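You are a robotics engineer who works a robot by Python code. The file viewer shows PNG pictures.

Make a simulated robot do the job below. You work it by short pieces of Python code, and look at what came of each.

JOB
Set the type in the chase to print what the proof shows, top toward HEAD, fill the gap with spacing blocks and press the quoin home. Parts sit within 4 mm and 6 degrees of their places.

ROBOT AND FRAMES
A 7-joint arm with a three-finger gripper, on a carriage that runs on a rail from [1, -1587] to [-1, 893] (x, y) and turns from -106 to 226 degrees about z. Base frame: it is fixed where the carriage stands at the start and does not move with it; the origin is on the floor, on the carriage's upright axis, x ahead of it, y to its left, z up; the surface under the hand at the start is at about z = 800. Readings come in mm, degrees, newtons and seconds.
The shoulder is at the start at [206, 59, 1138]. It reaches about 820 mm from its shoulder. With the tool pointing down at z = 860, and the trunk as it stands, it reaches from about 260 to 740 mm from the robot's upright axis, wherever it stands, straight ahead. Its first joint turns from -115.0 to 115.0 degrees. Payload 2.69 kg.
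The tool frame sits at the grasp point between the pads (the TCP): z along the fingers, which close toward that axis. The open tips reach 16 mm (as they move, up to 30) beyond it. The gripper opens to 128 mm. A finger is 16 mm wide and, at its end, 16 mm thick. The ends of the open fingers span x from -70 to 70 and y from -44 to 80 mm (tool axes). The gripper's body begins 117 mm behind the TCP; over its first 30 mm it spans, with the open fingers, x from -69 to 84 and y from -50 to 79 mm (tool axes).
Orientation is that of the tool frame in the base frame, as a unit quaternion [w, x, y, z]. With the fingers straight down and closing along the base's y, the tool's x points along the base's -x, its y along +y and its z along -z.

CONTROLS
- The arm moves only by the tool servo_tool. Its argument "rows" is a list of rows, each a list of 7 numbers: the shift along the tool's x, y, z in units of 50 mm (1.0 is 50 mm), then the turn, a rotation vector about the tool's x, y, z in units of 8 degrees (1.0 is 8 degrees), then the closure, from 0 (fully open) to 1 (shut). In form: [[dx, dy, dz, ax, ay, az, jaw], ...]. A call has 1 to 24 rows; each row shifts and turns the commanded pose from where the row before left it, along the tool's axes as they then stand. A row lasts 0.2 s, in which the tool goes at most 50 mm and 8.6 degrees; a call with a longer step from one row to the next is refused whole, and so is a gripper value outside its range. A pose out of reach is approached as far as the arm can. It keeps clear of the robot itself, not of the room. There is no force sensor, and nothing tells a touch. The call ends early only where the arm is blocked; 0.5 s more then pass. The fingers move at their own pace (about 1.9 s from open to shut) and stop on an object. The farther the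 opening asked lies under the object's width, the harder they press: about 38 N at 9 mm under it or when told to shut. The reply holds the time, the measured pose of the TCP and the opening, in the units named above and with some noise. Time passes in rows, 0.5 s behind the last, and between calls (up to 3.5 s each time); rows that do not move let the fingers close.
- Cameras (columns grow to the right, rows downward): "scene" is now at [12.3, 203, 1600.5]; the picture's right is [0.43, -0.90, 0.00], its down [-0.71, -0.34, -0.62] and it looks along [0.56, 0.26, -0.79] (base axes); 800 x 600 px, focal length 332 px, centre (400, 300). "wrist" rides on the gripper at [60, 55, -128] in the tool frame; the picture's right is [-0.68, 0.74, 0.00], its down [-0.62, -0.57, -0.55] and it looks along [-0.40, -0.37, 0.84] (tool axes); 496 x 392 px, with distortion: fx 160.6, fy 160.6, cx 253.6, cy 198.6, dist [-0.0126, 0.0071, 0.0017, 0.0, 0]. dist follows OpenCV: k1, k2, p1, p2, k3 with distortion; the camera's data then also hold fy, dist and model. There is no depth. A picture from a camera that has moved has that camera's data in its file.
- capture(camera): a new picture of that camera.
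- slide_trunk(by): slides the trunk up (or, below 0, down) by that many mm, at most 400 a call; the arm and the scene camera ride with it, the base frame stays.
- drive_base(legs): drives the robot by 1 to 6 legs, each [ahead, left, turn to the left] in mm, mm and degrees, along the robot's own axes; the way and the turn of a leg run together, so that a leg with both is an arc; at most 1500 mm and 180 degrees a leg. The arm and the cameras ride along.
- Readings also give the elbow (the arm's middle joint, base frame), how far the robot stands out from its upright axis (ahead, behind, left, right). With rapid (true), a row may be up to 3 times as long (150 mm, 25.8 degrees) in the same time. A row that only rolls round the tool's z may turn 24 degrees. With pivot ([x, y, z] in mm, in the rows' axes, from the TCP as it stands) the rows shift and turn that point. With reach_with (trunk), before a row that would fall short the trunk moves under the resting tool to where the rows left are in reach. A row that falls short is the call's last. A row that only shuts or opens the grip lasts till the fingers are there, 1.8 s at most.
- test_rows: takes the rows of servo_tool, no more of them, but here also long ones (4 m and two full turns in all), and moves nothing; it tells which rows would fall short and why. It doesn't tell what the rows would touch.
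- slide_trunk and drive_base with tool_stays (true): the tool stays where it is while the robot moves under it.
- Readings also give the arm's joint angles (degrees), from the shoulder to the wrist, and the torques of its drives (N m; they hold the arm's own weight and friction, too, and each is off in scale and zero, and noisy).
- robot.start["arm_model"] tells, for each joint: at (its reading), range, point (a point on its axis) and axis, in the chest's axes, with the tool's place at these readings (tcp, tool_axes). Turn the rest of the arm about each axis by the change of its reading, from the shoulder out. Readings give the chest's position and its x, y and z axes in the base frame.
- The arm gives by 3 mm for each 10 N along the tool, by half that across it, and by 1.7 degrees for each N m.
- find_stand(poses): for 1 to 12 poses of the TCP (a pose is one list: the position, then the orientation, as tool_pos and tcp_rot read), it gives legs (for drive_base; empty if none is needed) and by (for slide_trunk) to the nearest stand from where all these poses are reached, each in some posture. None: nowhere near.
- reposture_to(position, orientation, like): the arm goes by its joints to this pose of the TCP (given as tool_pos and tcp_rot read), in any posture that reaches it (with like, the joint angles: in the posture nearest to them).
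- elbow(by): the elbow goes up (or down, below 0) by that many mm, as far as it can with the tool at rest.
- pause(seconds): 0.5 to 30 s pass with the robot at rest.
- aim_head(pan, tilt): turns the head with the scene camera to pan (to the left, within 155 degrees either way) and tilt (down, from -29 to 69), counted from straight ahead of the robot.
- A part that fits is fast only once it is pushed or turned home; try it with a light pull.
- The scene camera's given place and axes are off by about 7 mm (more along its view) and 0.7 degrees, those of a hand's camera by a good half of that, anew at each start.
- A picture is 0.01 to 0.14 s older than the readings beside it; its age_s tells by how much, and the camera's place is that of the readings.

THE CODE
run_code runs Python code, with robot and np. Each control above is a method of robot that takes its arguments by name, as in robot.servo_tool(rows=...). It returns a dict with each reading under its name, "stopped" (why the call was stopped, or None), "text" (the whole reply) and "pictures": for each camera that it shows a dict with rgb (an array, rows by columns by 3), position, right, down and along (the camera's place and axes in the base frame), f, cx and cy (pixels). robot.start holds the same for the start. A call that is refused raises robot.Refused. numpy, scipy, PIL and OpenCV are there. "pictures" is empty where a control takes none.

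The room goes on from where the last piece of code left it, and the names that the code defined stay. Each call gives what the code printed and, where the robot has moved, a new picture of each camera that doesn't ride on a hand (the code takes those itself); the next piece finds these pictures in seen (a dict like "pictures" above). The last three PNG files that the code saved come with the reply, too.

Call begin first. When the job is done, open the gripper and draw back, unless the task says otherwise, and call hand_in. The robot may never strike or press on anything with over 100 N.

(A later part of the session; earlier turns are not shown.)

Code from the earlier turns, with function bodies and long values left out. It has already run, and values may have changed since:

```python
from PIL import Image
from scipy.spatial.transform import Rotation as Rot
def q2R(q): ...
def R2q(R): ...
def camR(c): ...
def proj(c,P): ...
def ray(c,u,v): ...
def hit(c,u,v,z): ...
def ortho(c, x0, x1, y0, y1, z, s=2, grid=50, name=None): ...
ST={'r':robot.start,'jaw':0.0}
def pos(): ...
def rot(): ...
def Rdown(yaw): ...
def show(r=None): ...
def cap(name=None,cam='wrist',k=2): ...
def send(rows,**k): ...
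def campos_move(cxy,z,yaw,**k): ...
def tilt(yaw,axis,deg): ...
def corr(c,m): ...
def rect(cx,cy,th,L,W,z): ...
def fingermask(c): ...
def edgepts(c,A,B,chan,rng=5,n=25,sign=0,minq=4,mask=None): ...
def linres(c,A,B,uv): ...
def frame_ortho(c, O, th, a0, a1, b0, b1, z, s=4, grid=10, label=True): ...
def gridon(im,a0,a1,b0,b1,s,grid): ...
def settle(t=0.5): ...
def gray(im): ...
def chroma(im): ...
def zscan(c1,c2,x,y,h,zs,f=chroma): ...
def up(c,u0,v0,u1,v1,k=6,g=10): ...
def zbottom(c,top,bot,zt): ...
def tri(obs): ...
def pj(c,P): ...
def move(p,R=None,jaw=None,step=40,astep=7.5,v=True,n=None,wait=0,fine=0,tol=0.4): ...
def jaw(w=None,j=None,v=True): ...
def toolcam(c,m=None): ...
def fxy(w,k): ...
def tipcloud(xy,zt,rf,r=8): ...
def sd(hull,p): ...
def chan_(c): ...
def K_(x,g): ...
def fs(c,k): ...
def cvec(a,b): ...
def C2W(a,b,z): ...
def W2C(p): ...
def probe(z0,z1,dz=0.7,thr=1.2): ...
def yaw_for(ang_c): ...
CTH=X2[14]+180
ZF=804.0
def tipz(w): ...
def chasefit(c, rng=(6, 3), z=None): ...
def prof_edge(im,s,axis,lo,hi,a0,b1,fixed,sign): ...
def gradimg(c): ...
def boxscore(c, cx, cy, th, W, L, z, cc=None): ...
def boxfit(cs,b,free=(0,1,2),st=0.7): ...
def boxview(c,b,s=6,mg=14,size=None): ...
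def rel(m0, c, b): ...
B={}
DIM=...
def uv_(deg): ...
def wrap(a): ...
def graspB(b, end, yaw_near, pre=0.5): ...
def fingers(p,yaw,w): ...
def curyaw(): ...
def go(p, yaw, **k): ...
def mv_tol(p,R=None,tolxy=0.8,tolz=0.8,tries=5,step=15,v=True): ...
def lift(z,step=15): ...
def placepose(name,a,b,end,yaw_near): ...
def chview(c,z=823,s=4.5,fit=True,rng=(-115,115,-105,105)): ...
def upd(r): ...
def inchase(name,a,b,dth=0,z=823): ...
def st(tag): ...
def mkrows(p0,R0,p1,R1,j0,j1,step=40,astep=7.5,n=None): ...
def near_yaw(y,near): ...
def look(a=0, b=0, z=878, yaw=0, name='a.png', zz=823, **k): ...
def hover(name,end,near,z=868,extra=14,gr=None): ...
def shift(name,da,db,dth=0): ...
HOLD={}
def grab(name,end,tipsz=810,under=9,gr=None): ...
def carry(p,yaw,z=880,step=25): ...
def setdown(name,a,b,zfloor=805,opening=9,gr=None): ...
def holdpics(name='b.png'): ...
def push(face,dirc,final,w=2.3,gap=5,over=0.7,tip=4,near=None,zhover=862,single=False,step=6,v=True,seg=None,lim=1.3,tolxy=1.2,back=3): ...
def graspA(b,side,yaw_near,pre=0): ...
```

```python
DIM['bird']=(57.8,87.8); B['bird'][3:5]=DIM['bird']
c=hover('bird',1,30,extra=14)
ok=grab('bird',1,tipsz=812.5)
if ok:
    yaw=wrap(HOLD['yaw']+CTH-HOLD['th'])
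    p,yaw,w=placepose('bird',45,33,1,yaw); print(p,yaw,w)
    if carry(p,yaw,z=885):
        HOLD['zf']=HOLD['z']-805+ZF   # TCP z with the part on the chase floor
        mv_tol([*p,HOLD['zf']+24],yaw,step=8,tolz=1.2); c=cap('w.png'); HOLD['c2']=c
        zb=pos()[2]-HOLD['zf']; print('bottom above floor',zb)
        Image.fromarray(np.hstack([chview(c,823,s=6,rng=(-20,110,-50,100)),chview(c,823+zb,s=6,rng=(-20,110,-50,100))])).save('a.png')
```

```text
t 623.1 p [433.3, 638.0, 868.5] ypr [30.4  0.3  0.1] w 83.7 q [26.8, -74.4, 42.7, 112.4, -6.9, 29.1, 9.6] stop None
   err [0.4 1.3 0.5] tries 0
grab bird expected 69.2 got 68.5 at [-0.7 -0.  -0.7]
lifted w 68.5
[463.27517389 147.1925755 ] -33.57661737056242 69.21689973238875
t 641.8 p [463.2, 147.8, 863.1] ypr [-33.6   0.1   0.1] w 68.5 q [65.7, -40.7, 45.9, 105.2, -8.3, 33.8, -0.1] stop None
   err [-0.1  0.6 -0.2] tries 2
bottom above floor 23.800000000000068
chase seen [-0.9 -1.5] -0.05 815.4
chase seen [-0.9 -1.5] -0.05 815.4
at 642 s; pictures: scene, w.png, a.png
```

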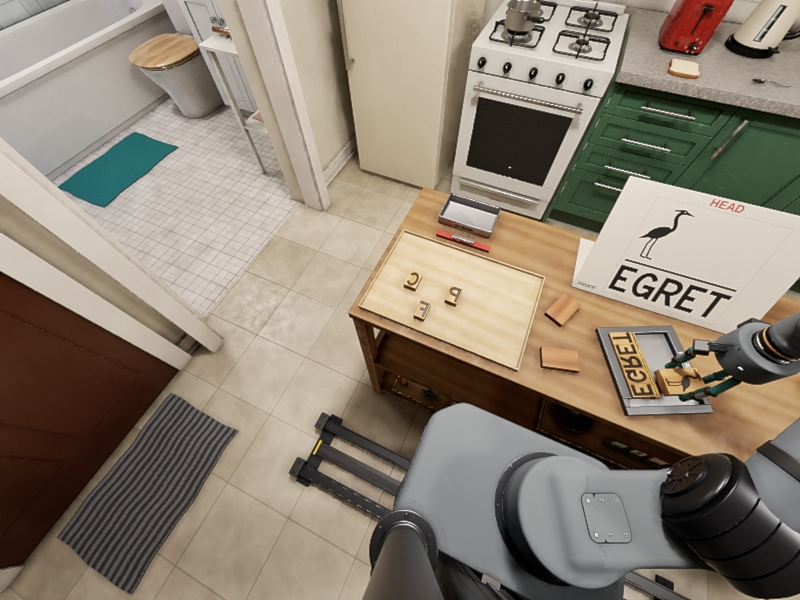

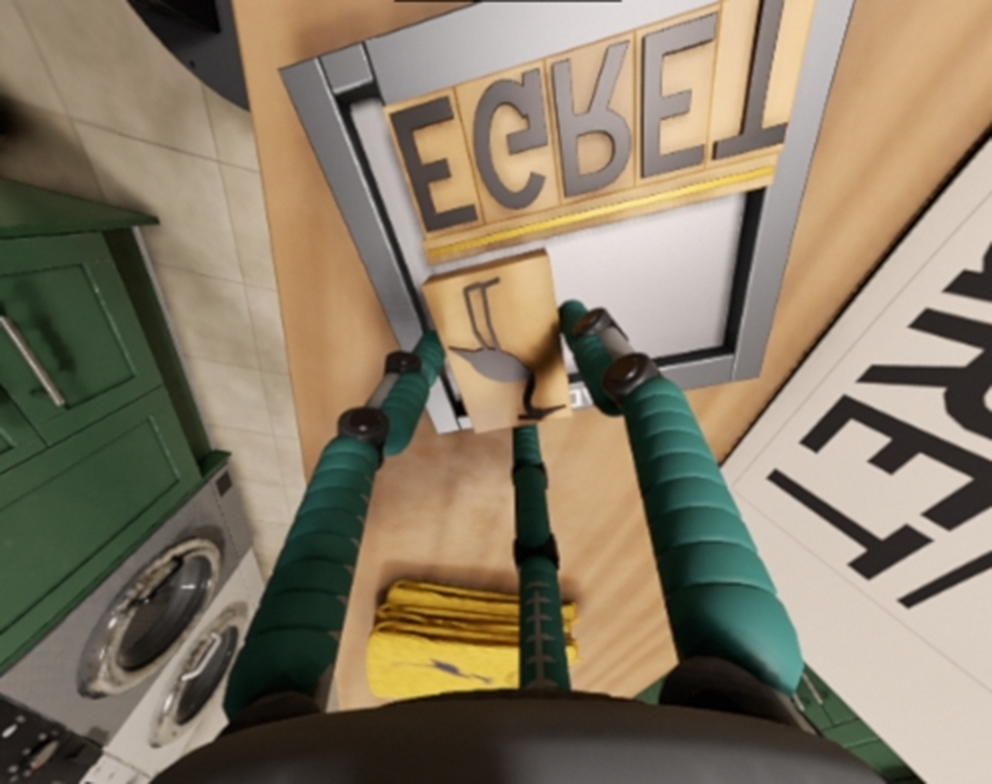

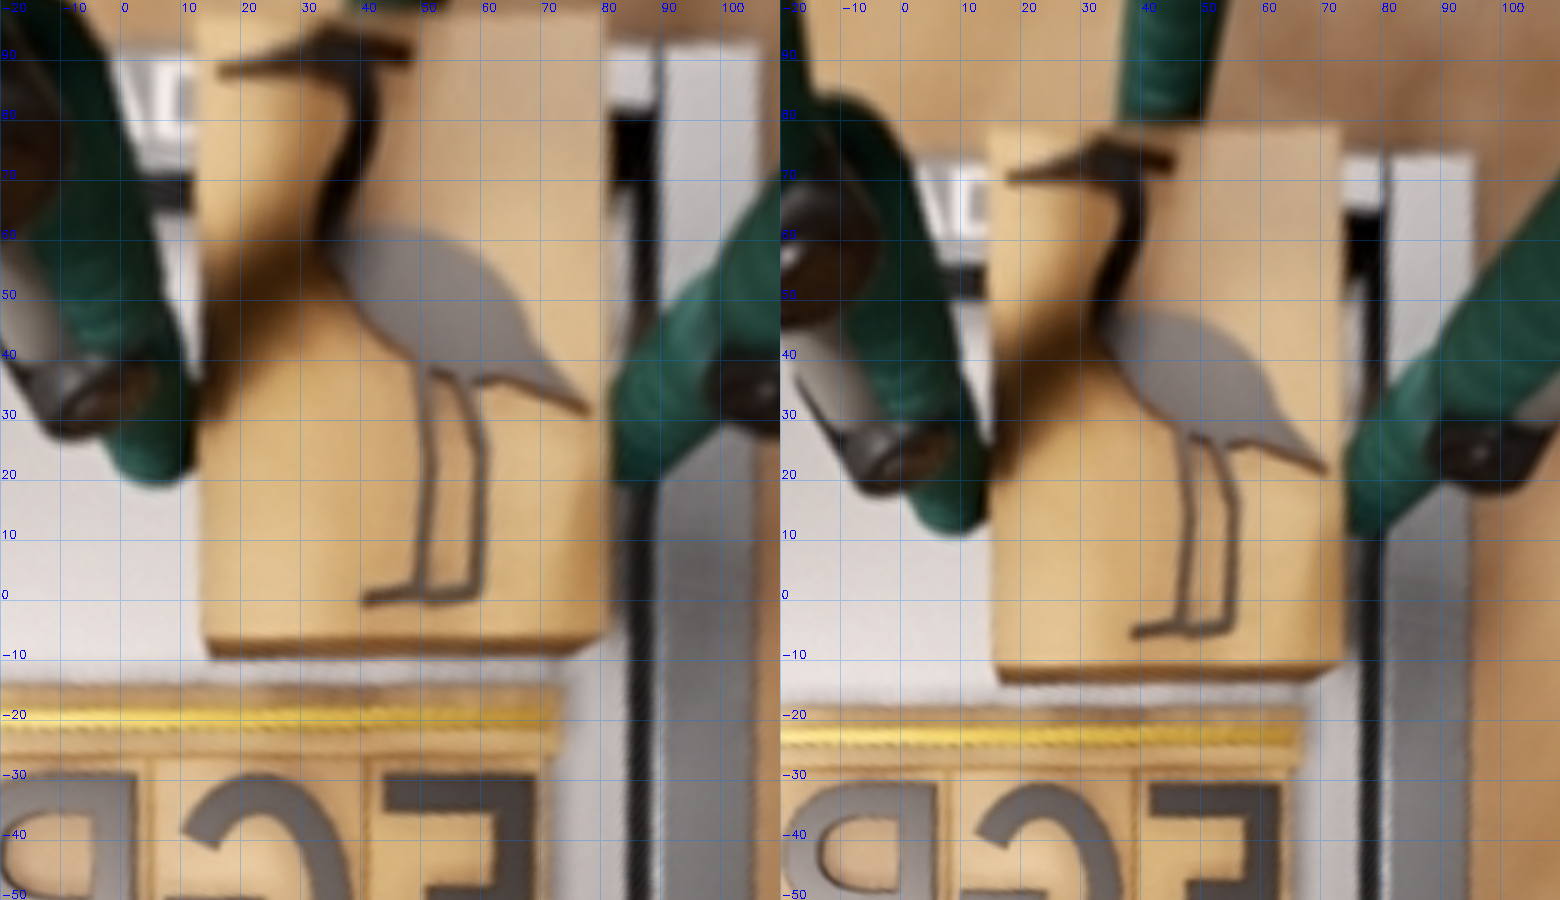

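```python
AM=robot.start['arm_model']
def jac(q):
    P=[np.array(p,float) for p in AM['point']]; A=[np.array(a,float) for a in AM['axis']]; T=np.array(AM['tcp'],float); Z=np.array(AM['tool_axes'],float)
    Z=Z[2].copy()
    for i in range(7):
        R=Rot.from_rotvec(A[i]*np.radians(q[i]-AM['at'][i])).as_matrix()
        for j in range(i+1,7): P[j]=P[i]+R@(P[j]-P[i]); A[j]=R@A[j]
        T=P[i]+R@(T-P[i]); Z=R@Z
    T=T+Z*22
    return np.array([np.cross(A[i],T-P[i]) for i in range(7)])/1000
def torq(n=2):
    return np.mean([settle(0.5)['joint torques'] for i in range(n)],0)
def force(t,t0):
    # force of the room on the tool, in chase axes (a,b,up)
    J=jac(ST['r']['joint angles']); wt=1/np.array([.2,.2,.35,.2,.04,.04,.04])
    F=-np.linalg.lstsq(J*wt[:,None],(np.array(t)-t0)*wt,rcond=None)[0]
    return np.round([F[:2]@cvec(1,0),F[:2]@cvec(0,1),F[2]],1)
def nudge(da=0,db=0,dz=0,step=4,dyaw=0):
    p=ST['cp']+np.array([*cvec(da,db),dz]); move(p,curyaw()+dyaw,step=step,v=False)
def rep(t0,n=1):
    F=force(torq(n),t0); print('ab',np.round(W2C(pos()),1),'bottom',round(pos()[2]-HOLD['zf'],1),'F',F,'w',ST['r']['gripper_width']); return F
p=ST['cp'].copy(); p[2]=HOLD['zf']+15.5; mv_tol(p,step=4,tolxy=1.0,tolz=0.8)
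T0=torq(3); rep(T0)
for i in range(8):
    nudge(db=-0.8); F=rep(T0)
    if F[1]>1.5: break
c=cap(); Image.fromarray(np.hstack([chview(c,823,s=6,rng=(-20,110,-50,100)),chview(c,824+pos()[2]-HOLD['zf'],s=6,rng=(-20,110,-50,100))])).save('a.png')
```

```text
t 646.5 p [464.1, 146.9, 855.4] ypr [-33.5  -0.1  -0.1] w 68.5 q [65.6, -40.8, 47.1, 105.4, -8.4, 31.7, 1.2] stop None
   err [ 0.8 -0.3  0.6] tries 3
ab [44.4 42.9] bottom 16.1 F [-0.  -0.1  0.1] w 68.5
ab [44.4 42.6] bottom 15.6 F [ 0. -0.  0.] w 68.5
ab [44.4 41.5] bottom 15.7 F [ 0.1  0.  -0.4] w 68.5
ab [45.  40.5] bottom 14.7 F [ 0.1 -0.1  0.1] w 68.5
ab [43.7 40. ] bottom 15.2 F [ 0.1 -0.1 -0.2] w 68.5
ab [43.7 40. ] bottom 15.2 F [-0.1  0.1 -0.3] w 68.5
ab [44.4 38.2] bottom 16.0 F [ 0.1  0.1 -0.1] w 68.5
ab [45. 39.] bottom 15.4 F [-0.8  1.8  0.7] w 68.5
chase seen [ 0.3 -0.5] -0.08 815.9
chase seen [ 0.3 -0.5] -0.08 815.9
at 655 s; pictures: scene, a.png
```

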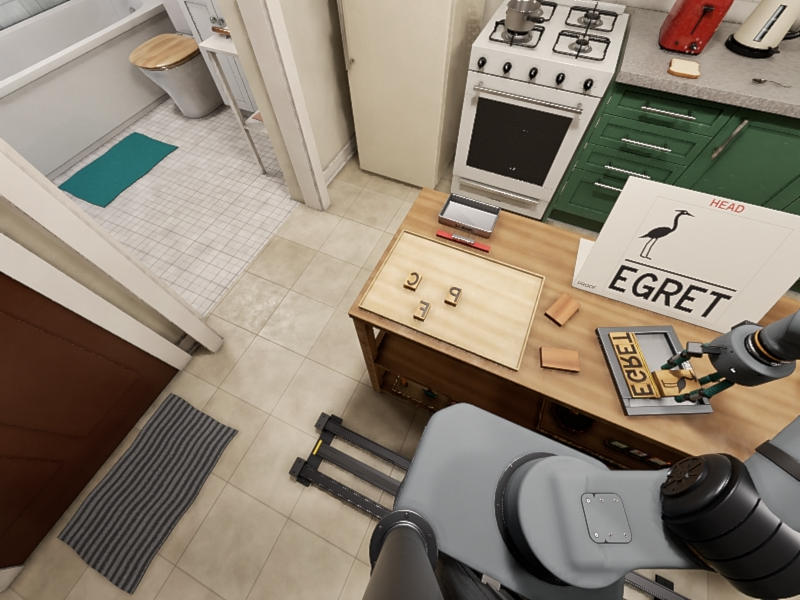

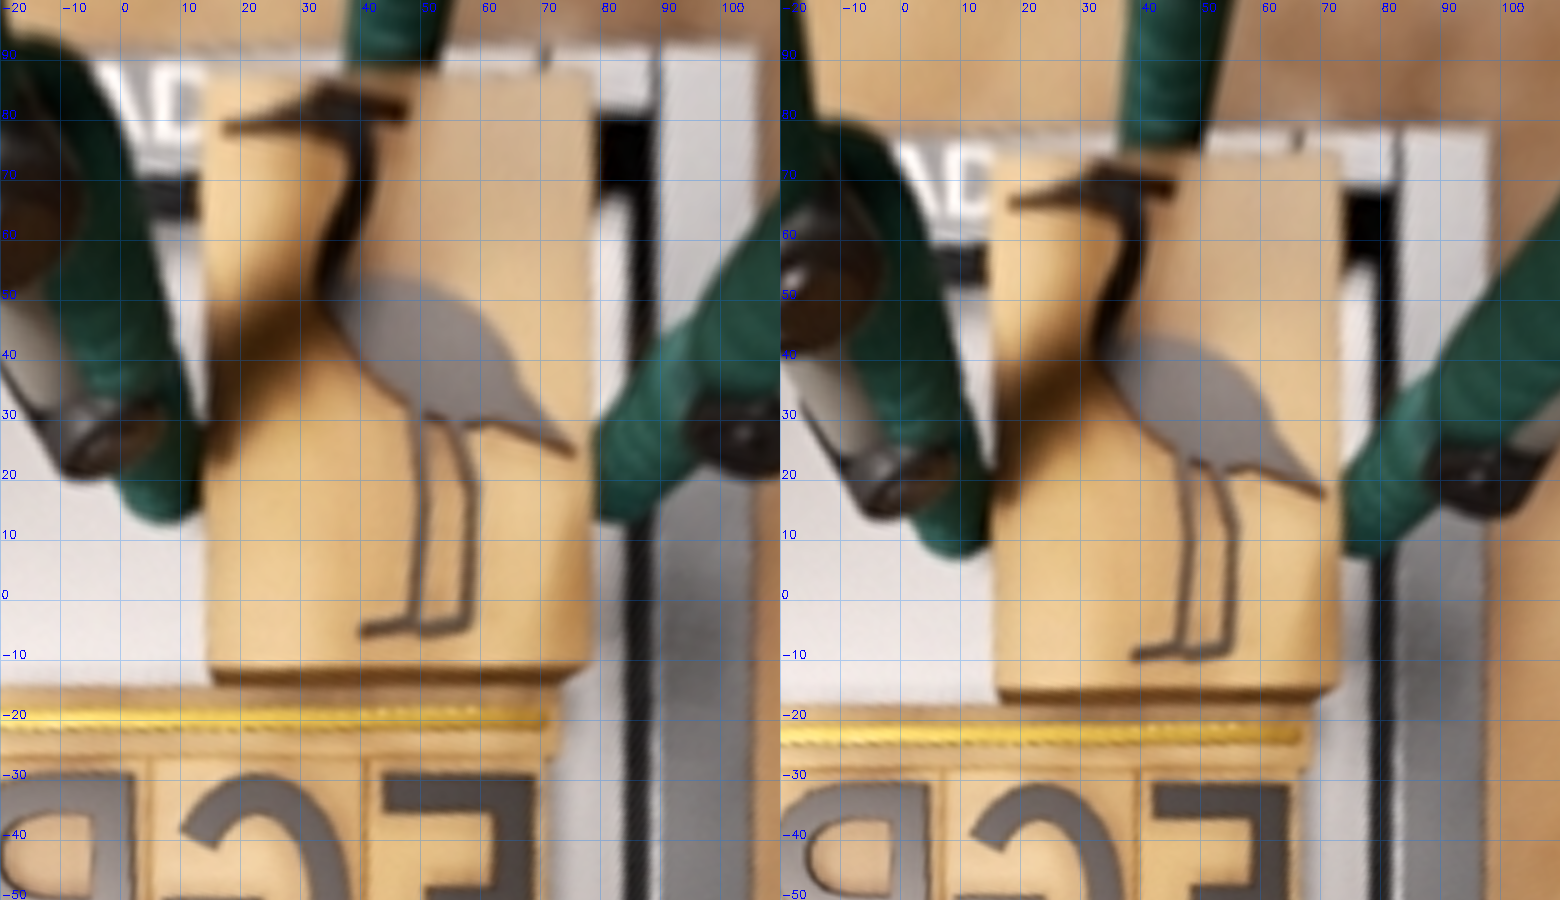

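```python
print(HOLD['zf'])
for i in range(10):
    nudge(dz=-1.3); F=rep(T0)
    if F[2]>5 or pos()[2]<847.4: break
c=cap(); Image.fromarray(np.hstack([chview(c,823,s=6,rng=(-20,110,-50,100)),chview(c,824+pos()[2]-HOLD['zf'],s=6,rng=(-20,110,-50,100))])).save('a.png')
```

```text
839.3
ab [45.6 39.4] bottom 14.0 F [-0.1  2.4  1.2] w 68.5
ab [46.3 37.7] bottom 13.3 F [-0.1  2.4  1.1] w 68.5
ab [45.3 38.1] bottom 11.6 F [-0.2  2.3  1.6] w 68.5
ab [43.9 38.6] bottom 11.0 F [-0.1  2.3  2.1] w 68.5
ab [45.8 37.5] bottom 8.8 F [-0.2  2.4  1.9] w 68.5
ab [45.7 39.3] bottom 9.1 F [0.  2.5 1.7] w 68.5
ab [46.1 37.9] bottom 7.0 F [-0.3  2.5  1.9] w 68.5
chase seen [-0.1 -1.9] -0.09 816.3
chase seen [-0.1 -1.9] -0.09 816.3
at 662 s; pictures: scene, a.png
```

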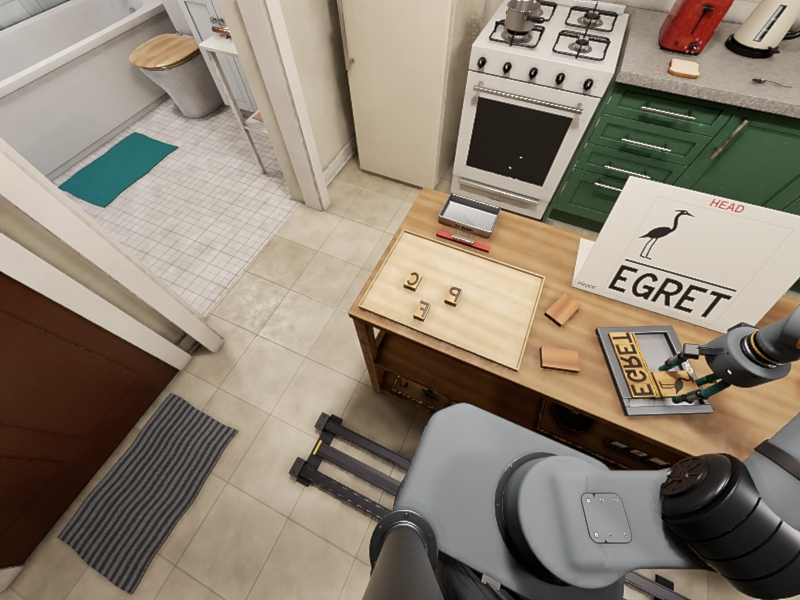

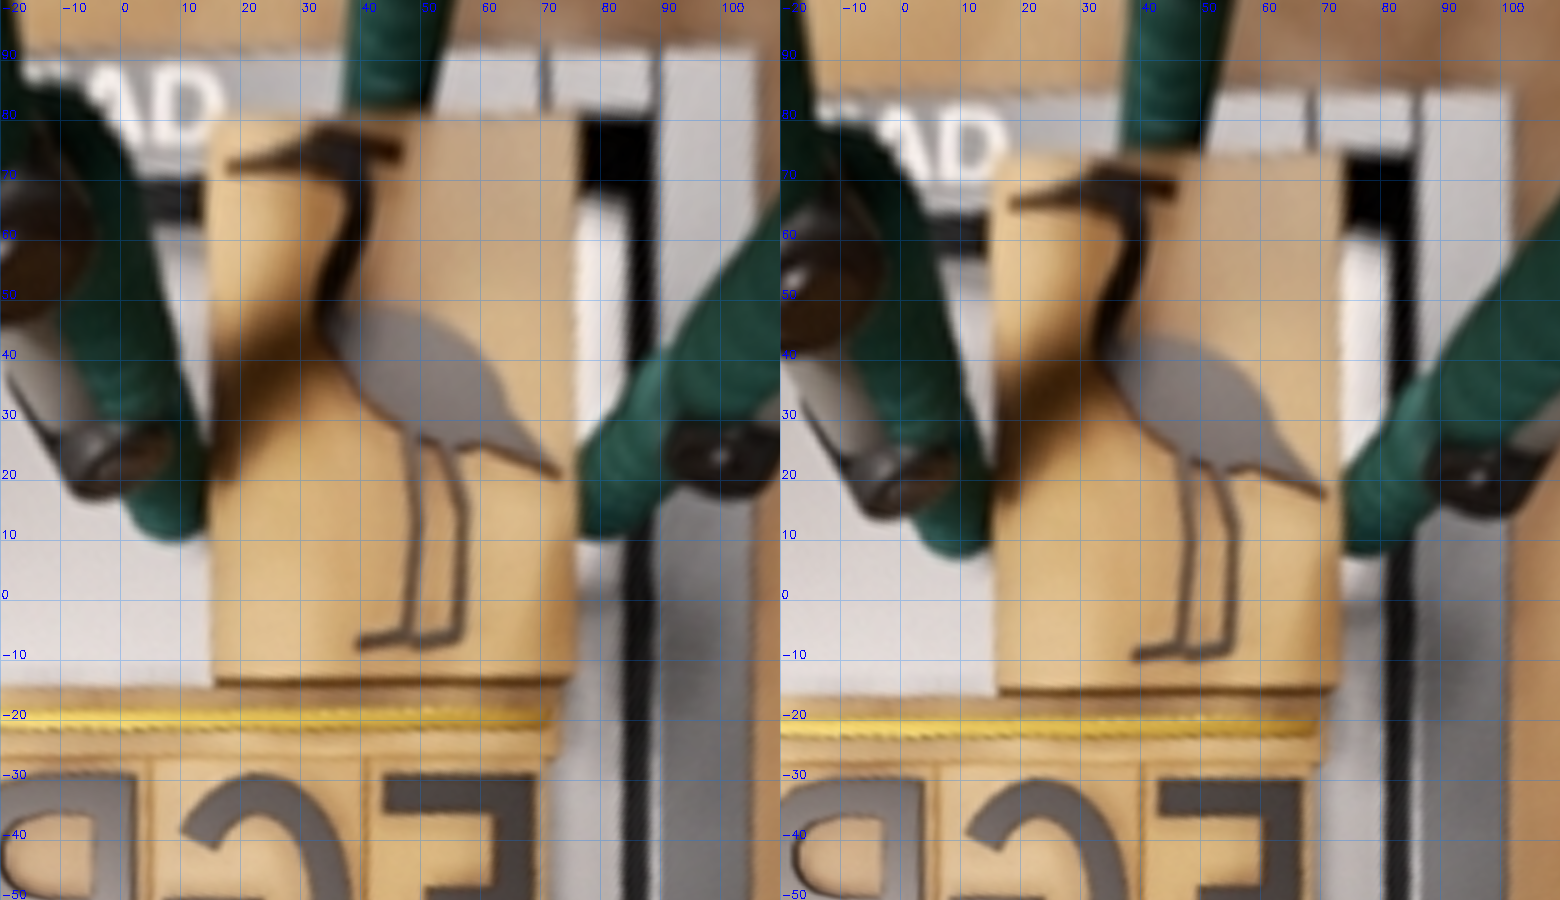

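```python
nudge(db=1.0,dz=-1.0); F=rep(T0)
jaw(HOLD['w0']+9); settle(); lift(870,8)
c=look(20,15,name='a.png',s=7,rng=(-105,105,-85,100))
```

```text
ab [45.7 38.7] bottom 6.5 F [0.1 0.6 2.5] w 68.5
t 663.9 p [461.8, 150.7, 845.7] ypr [-33.7  -0.2  -0.2] w 78.4 q [65.7, -41.3, 48.3, 106.4, -8.0, 29.0, 2.8] stop None
chase seen [-0.  -1.4] 0.05 815.5
at 671 s; pictures: scene, a.png
```

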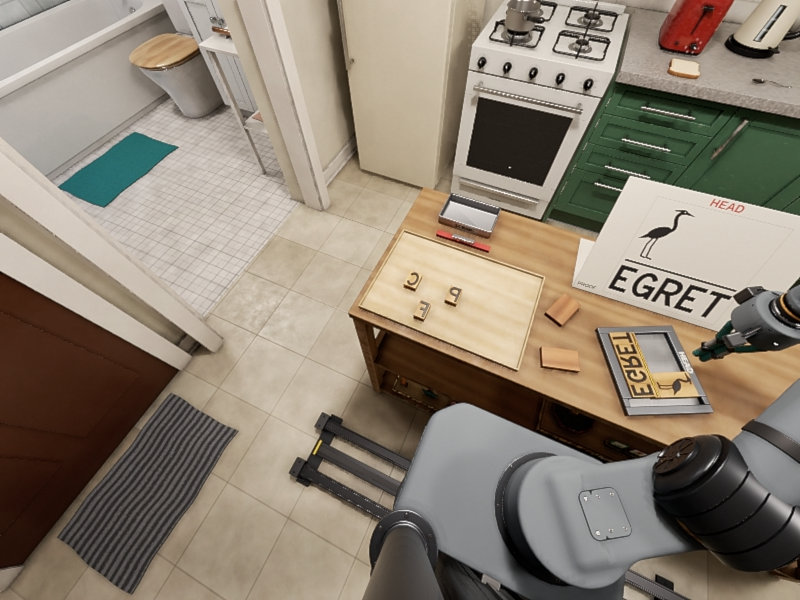

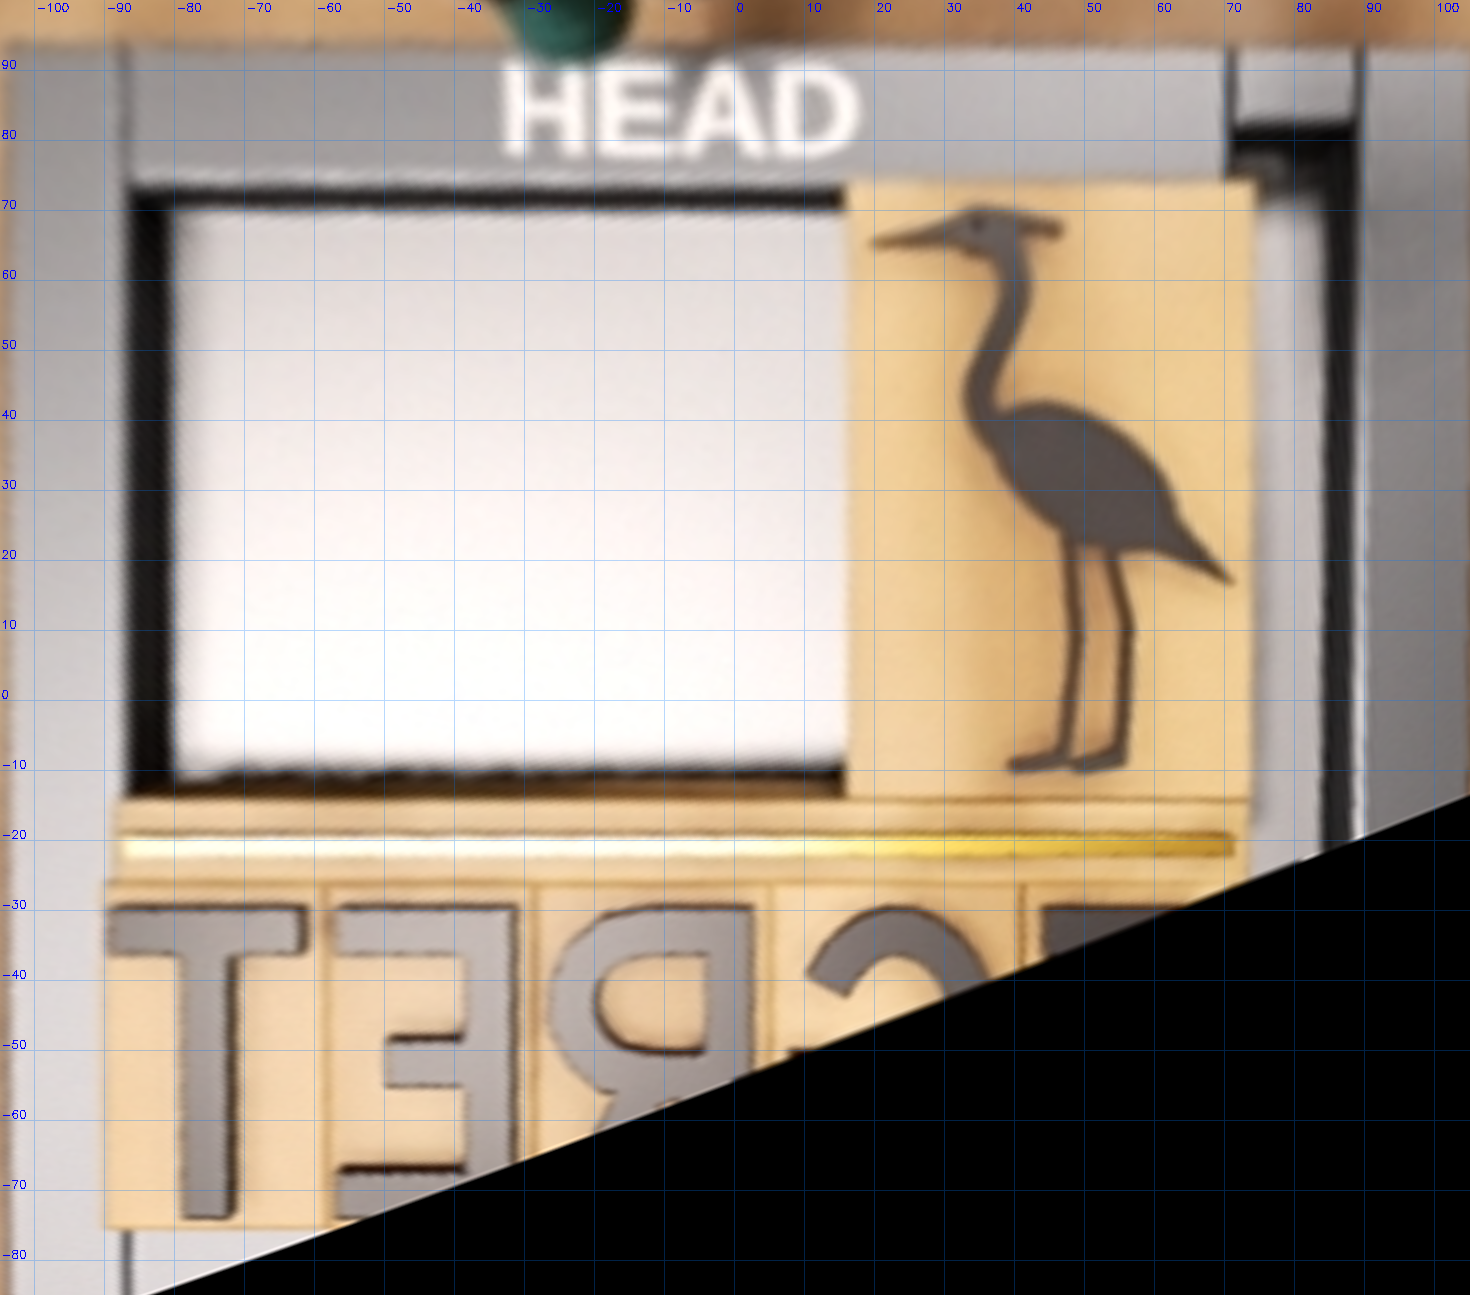

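```python
DIM['S1']=DIM['S2']=(51.8,87.8); B['S1'][3:5]=DIM['S1']; B['S2'][3:5]=DIM['S2']; B['S1'][2]+=180
c=hover('S1',1,-40,z=860,extra=14)
b=boxfit(c,B['S1']); print(b, b-B['S1'])
```

```text
t 676.9 p [421.5, 397.1, 858.4] ypr [-43.9   0.1  -0.3] w 76.2 q [54.3, -70.2, 38.3, 131.5, -3.4, 12.1, 57.3] stop None
   err [ 1.  -0.1 -1.6] tries 0
[417.37367354 409.95160739 195.76541433  51.8         87.8        816.        ] [ 0.20865016  0.97983552 -0.07233875  0.          0.          0.        ]
at 677 s; pictures: scene, a.png
```

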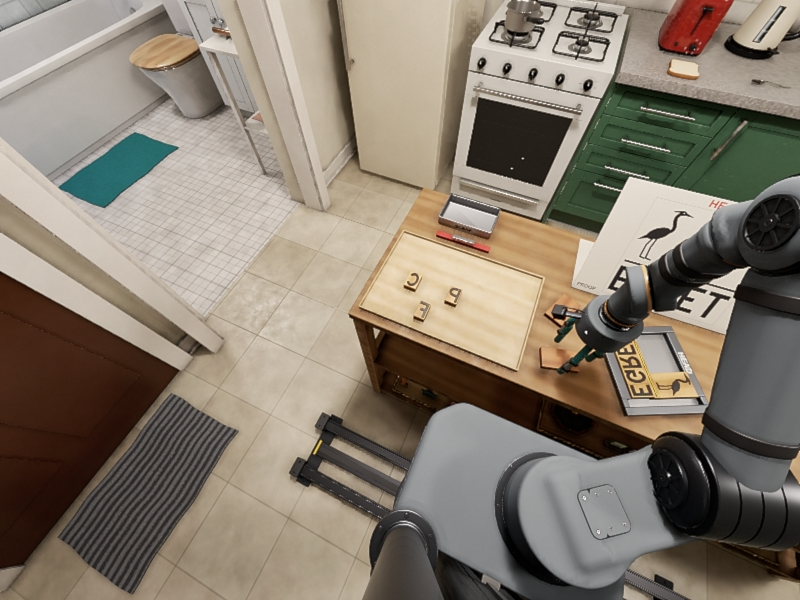

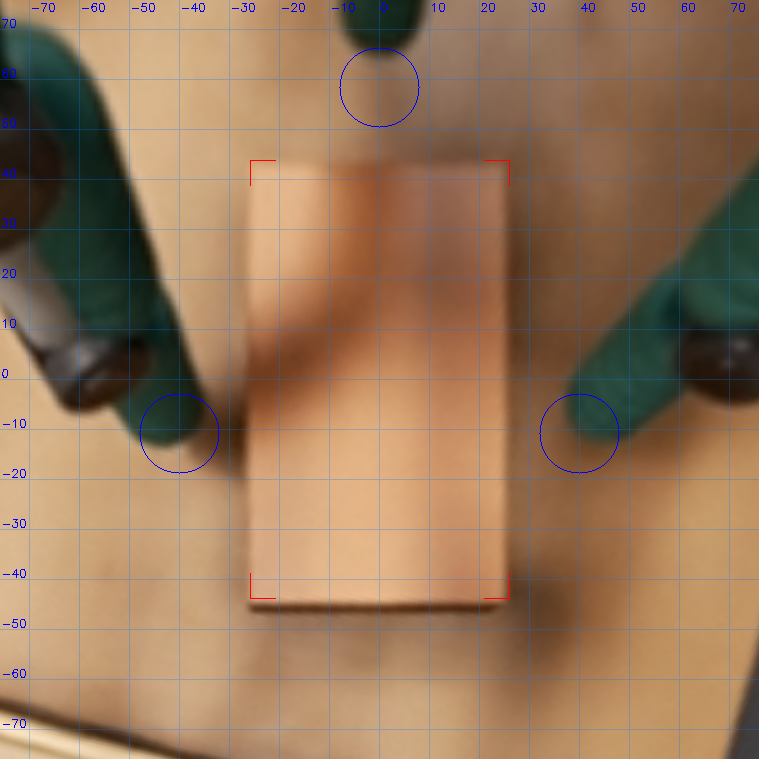

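```python
B['S1'][:3]=b[:3]
lift(880)
r=upd(robot.slide_trunk(by=-70,tool_stays=True)); settle(); show(); ST['cp']=pos(); ST['cR']=rot()
c=hover('S1',1,-40,z=860,extra=14); b=boxfit(c,B['S1']); print(b-B['S1'])
if np.abs(b-B['S1']).max()<3: B['S1'][:3]=b[:3]
ok=grab('S1',1,tipsz=805)
if ok:
    yaw=wrap(HOLD['yaw']+CTH-HOLD['th'])
    p,yaw,w=placepose('S1',-37,33,1,yaw); print(p,yaw,w)
    HOLD['zf']=HOLD['z']-800.3+ZF
    if carry(p,yaw,z=HOLD['zf']+32,step=15):
        mv_tol([*p,HOLD['zf']+24],yaw,step=8,tolz=1.2,tolxy=1.2); c=cap('w.png'); HOLD['c2']=c
        zb=pos()[2]-HOLD['zf']; print('bottom above floor',zb)
        Image.fromarray(np.hstack([chview(c,823,s=6,rng=(-105,25,-50,100)),chview(c,820.5+zb,s=6,rng=(-105,25,-50,100))])).save('a.png')
```

```text
t 680.3 p [419.8, 397.7, 879.8] ypr [-43.9   0.1  -0.3] w 76.2 q [52.0, -67.5, 19.7, 130.8, -9.0, 34.5, 50.8] stop None
t 684.4 p [420.6, 397.2, 859.5] ypr [-44.4  -0.2   0.2] w 76.2 q [52.4, -67.9, 23.0, 132.2, -7.2, 28.4, 52.8] stop None
   err [-0.1 -1.  -0.5] tries 1
[ 0.18157652 -0.34704743  0.01331206  0.          0.          0.        ]
grab S1 expected 62.3 got 61.6 at [-0.6 -0.3  0.1]
lifted w 61.6
[538.25018021 180.580424  ] -33.57661737056242 62.28869650211324
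t 702.0 p [538.3, 180.5, 861.4] ypr [-33.5   0.2  -0.1] w 61.6 q [55.0, -35.3, 42.2, 90.9, -14.6, 54.8, -0.5] stop None
   err [ 0.  -0.1 -0.5] tries 1
bottom above floor 23.499999999999886
chase seen [ 0.5 -0. ] -0.18 815.4
chase seen [ 0.5 -0. ] -0.18 815.4
at 702 s; pictures: scene, w.png, a.png
```

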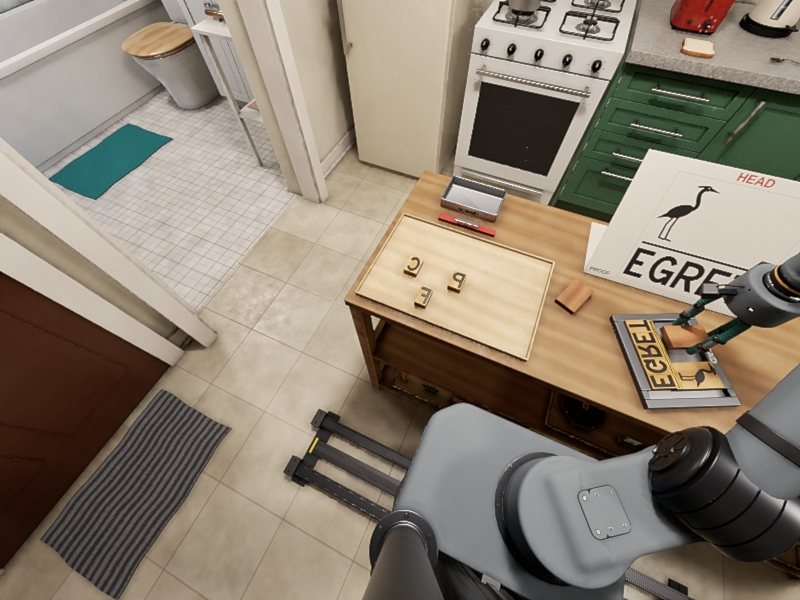

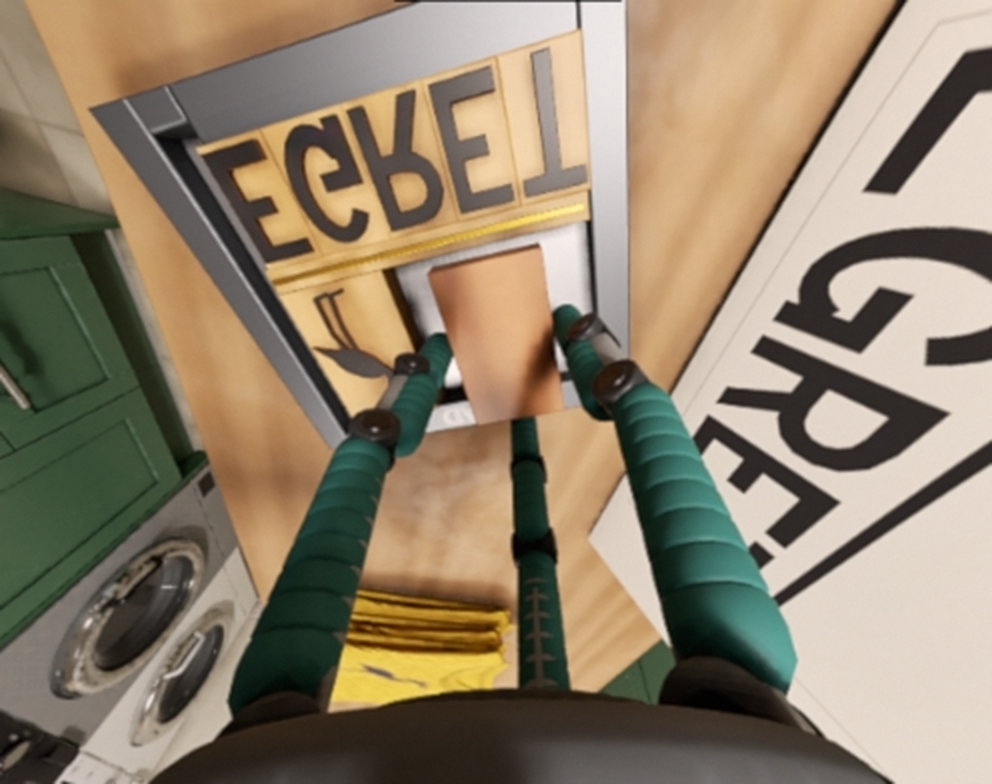

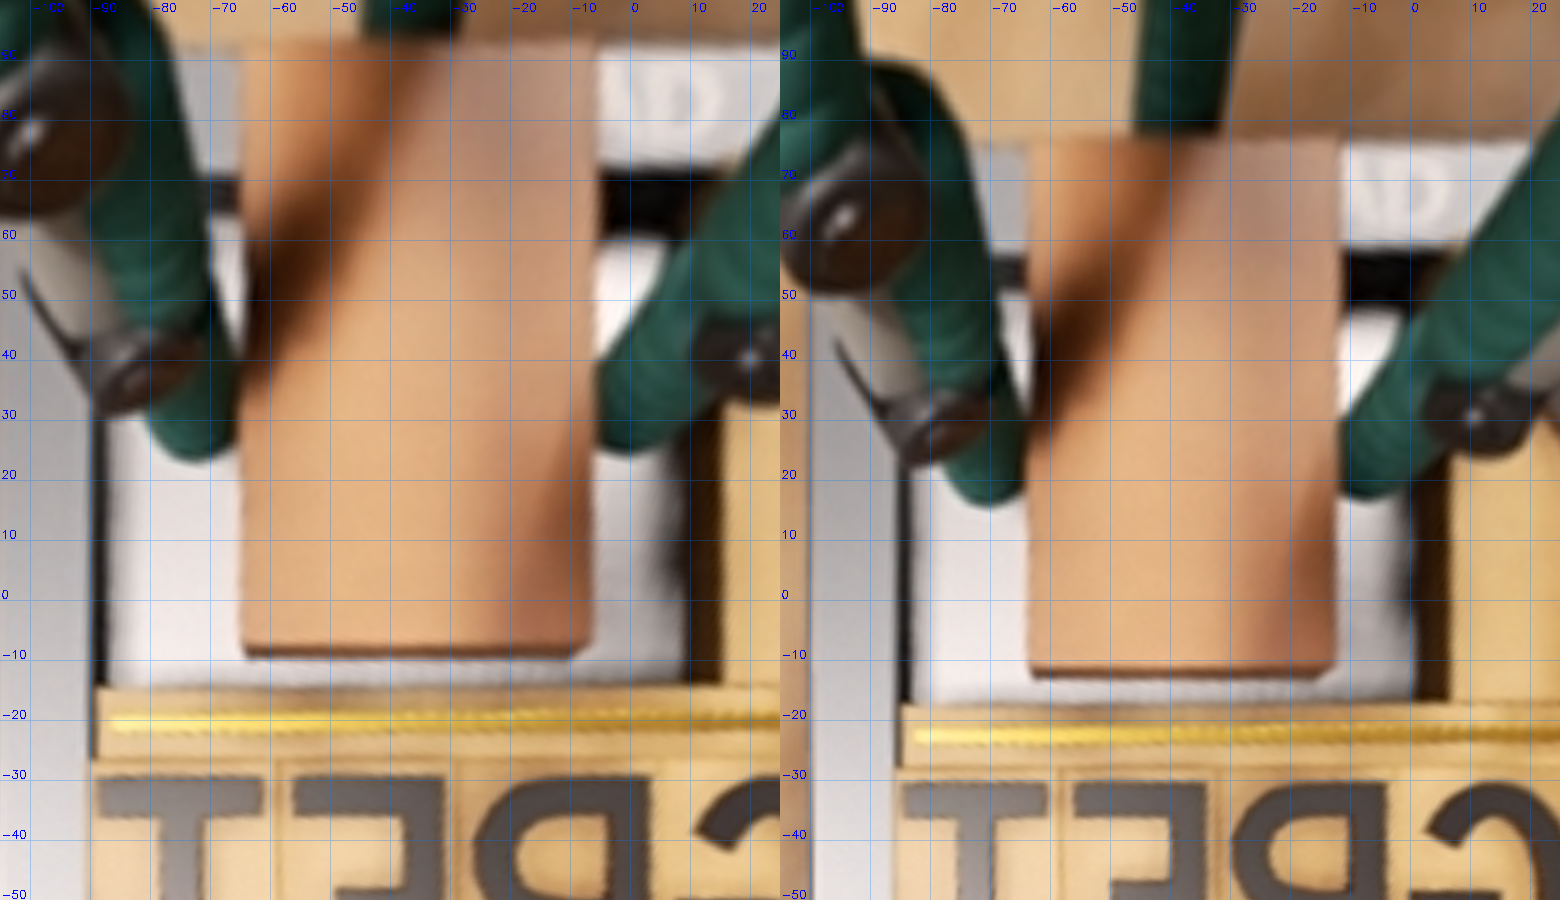

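```python
nudge(da=6.0,dyaw=0.4); nudge(dz=-8)
T0=torq(3); rep(T0)
for i in range(8):
    nudge(db=-0.8); F=rep(T0)
    if F[1]>1.2: break
if F[1]>1.2:
    for i in range(10):
        nudge(dz=-1.2); F=rep(T0)
        if F[2]>4.5 or pos()[2]<847.6: break
c=cap(); Image.fromarray(np.hstack([chview(c,823,s=6,rng=(-105,25,-50,100)),chview(c,820.5+pos()[2]-HOLD['zf'],s=6,rng=(-105,25,-50,100))])).save('a.png')
```

```text
ab [-31.8  47.1] bottom 16.4 F [-0.1  0.1  0.4] w 61.6
ab [-31.3  45.2] bottom 14.5 F [ 0.1 -0.   0.1] w 61.6
ab [-31.3  45.2] bottom 14.5 F [ 0.  -0.1  0.4] w 61.6
ab [-30.8  44.2] bottom 15.4 F [0.  0.1 0.6] w 61.6
ab [-31.3  43.2] bottom 15.4 F [0.  0.1 0.5] w 61.6
ab [-31.2  43.2] bottom 15.4 F [-0.  -0.1  0.3] w 61.6
ab [-32.2  43.7] bottom 16.9 F [-0.2  1.3  0.6] w 61.6
ab [-31.5  42.9] bottom 14.7 F [-0.1  2.5  1.8] w 61.6
ab [-31.7  42.6] bottom 13.1 F [-0.1  2.5  1.9] w 61.6
ab [-31.3  42.6] bottom 12.2 F [-0.3  2.7  1.7] w 61.6
ab [-31.2  42.5] bottom 11.8 F [-0.2  2.9  1.7] w 61.6
ab [-32.4  43.1] bottom 10.4 F [-0.1  2.9  2. ] w 61.6
ab [-30.9  42.6] bottom 8.7 F [-0.1  2.6  1.7] w 61.6
chase seen [-0.2 -0.5] -0.29 816.2
chase seen [-0.2 -0.5] -0.29 816.2
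at 718 s; pictures: scene, a.png
```

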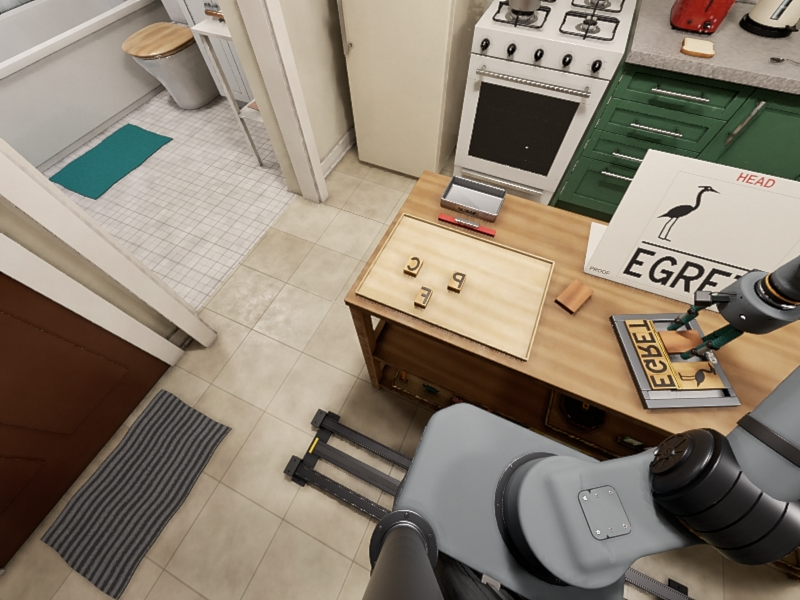

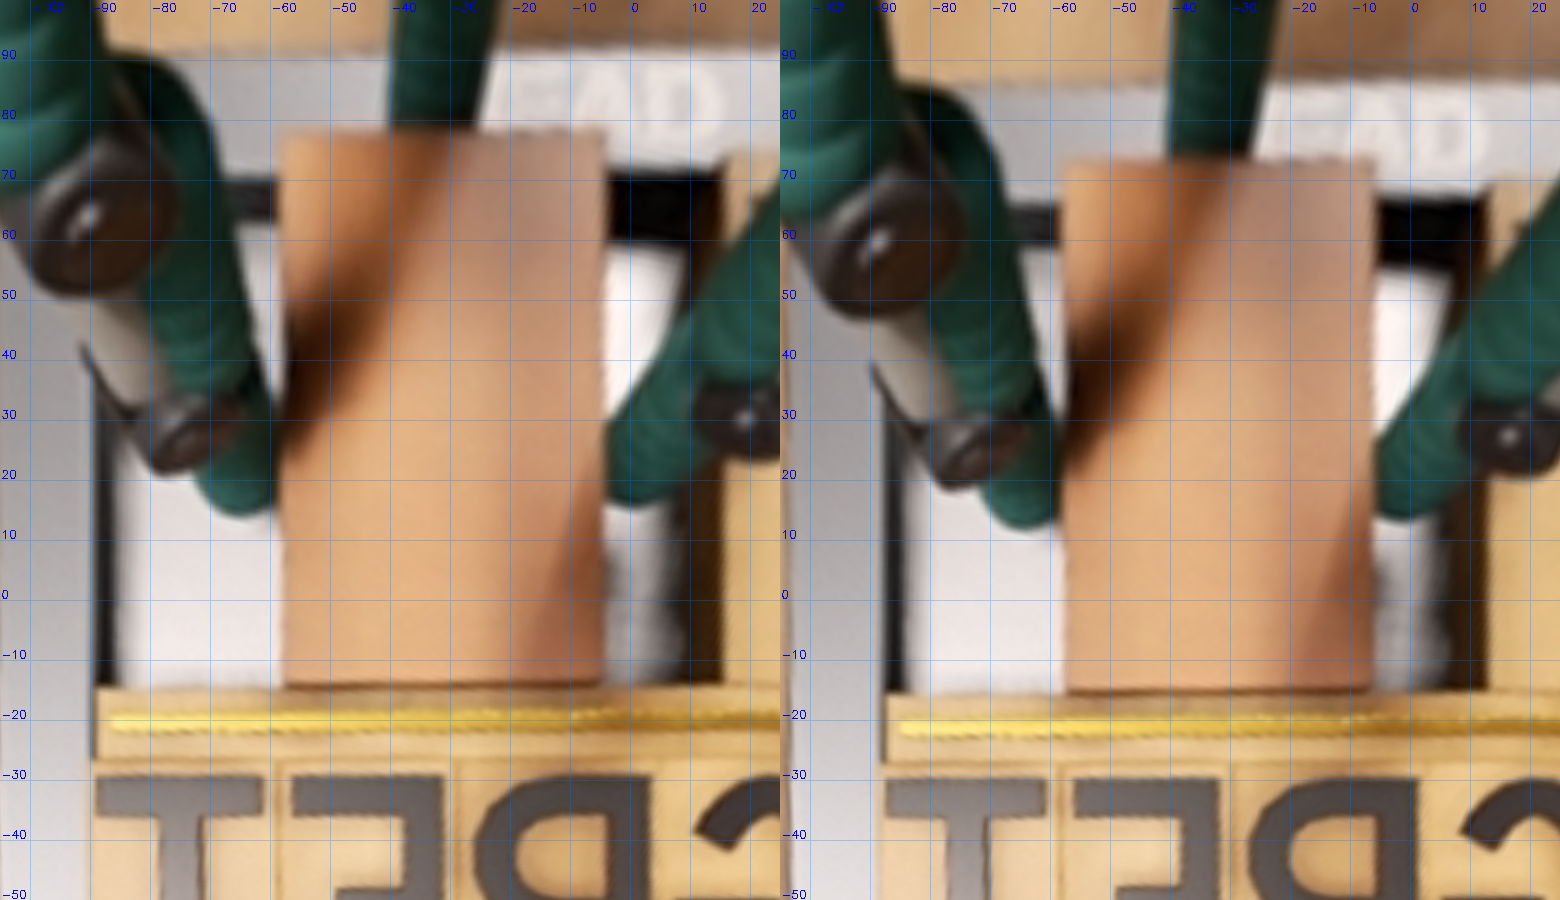

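```python
nudge(db=1.1,dz=-1.0); F=rep(T0)
jaw(HOLD['w0']+6); settle(); lift(870,8)
c=look(-20,15,name='a.png',s=7,rng=(-105,105,-85,100),zz=820)
```

```text
ab [-30.9  42.6] bottom 8.4 F [0.3 0.5 2.9] w 61.6
t 719.5 p [530.4, 180.5, 845.6] ypr [-33.   -0.1  -0.2] w 68.5 q [55.9, -36.4, 43.0, 93.9, -13.5, 50.0, 0.9] stop None
chase seen [ 0.2 -0.2] -0.15 814.4
at 726 s; pictures: scene, a.png
```

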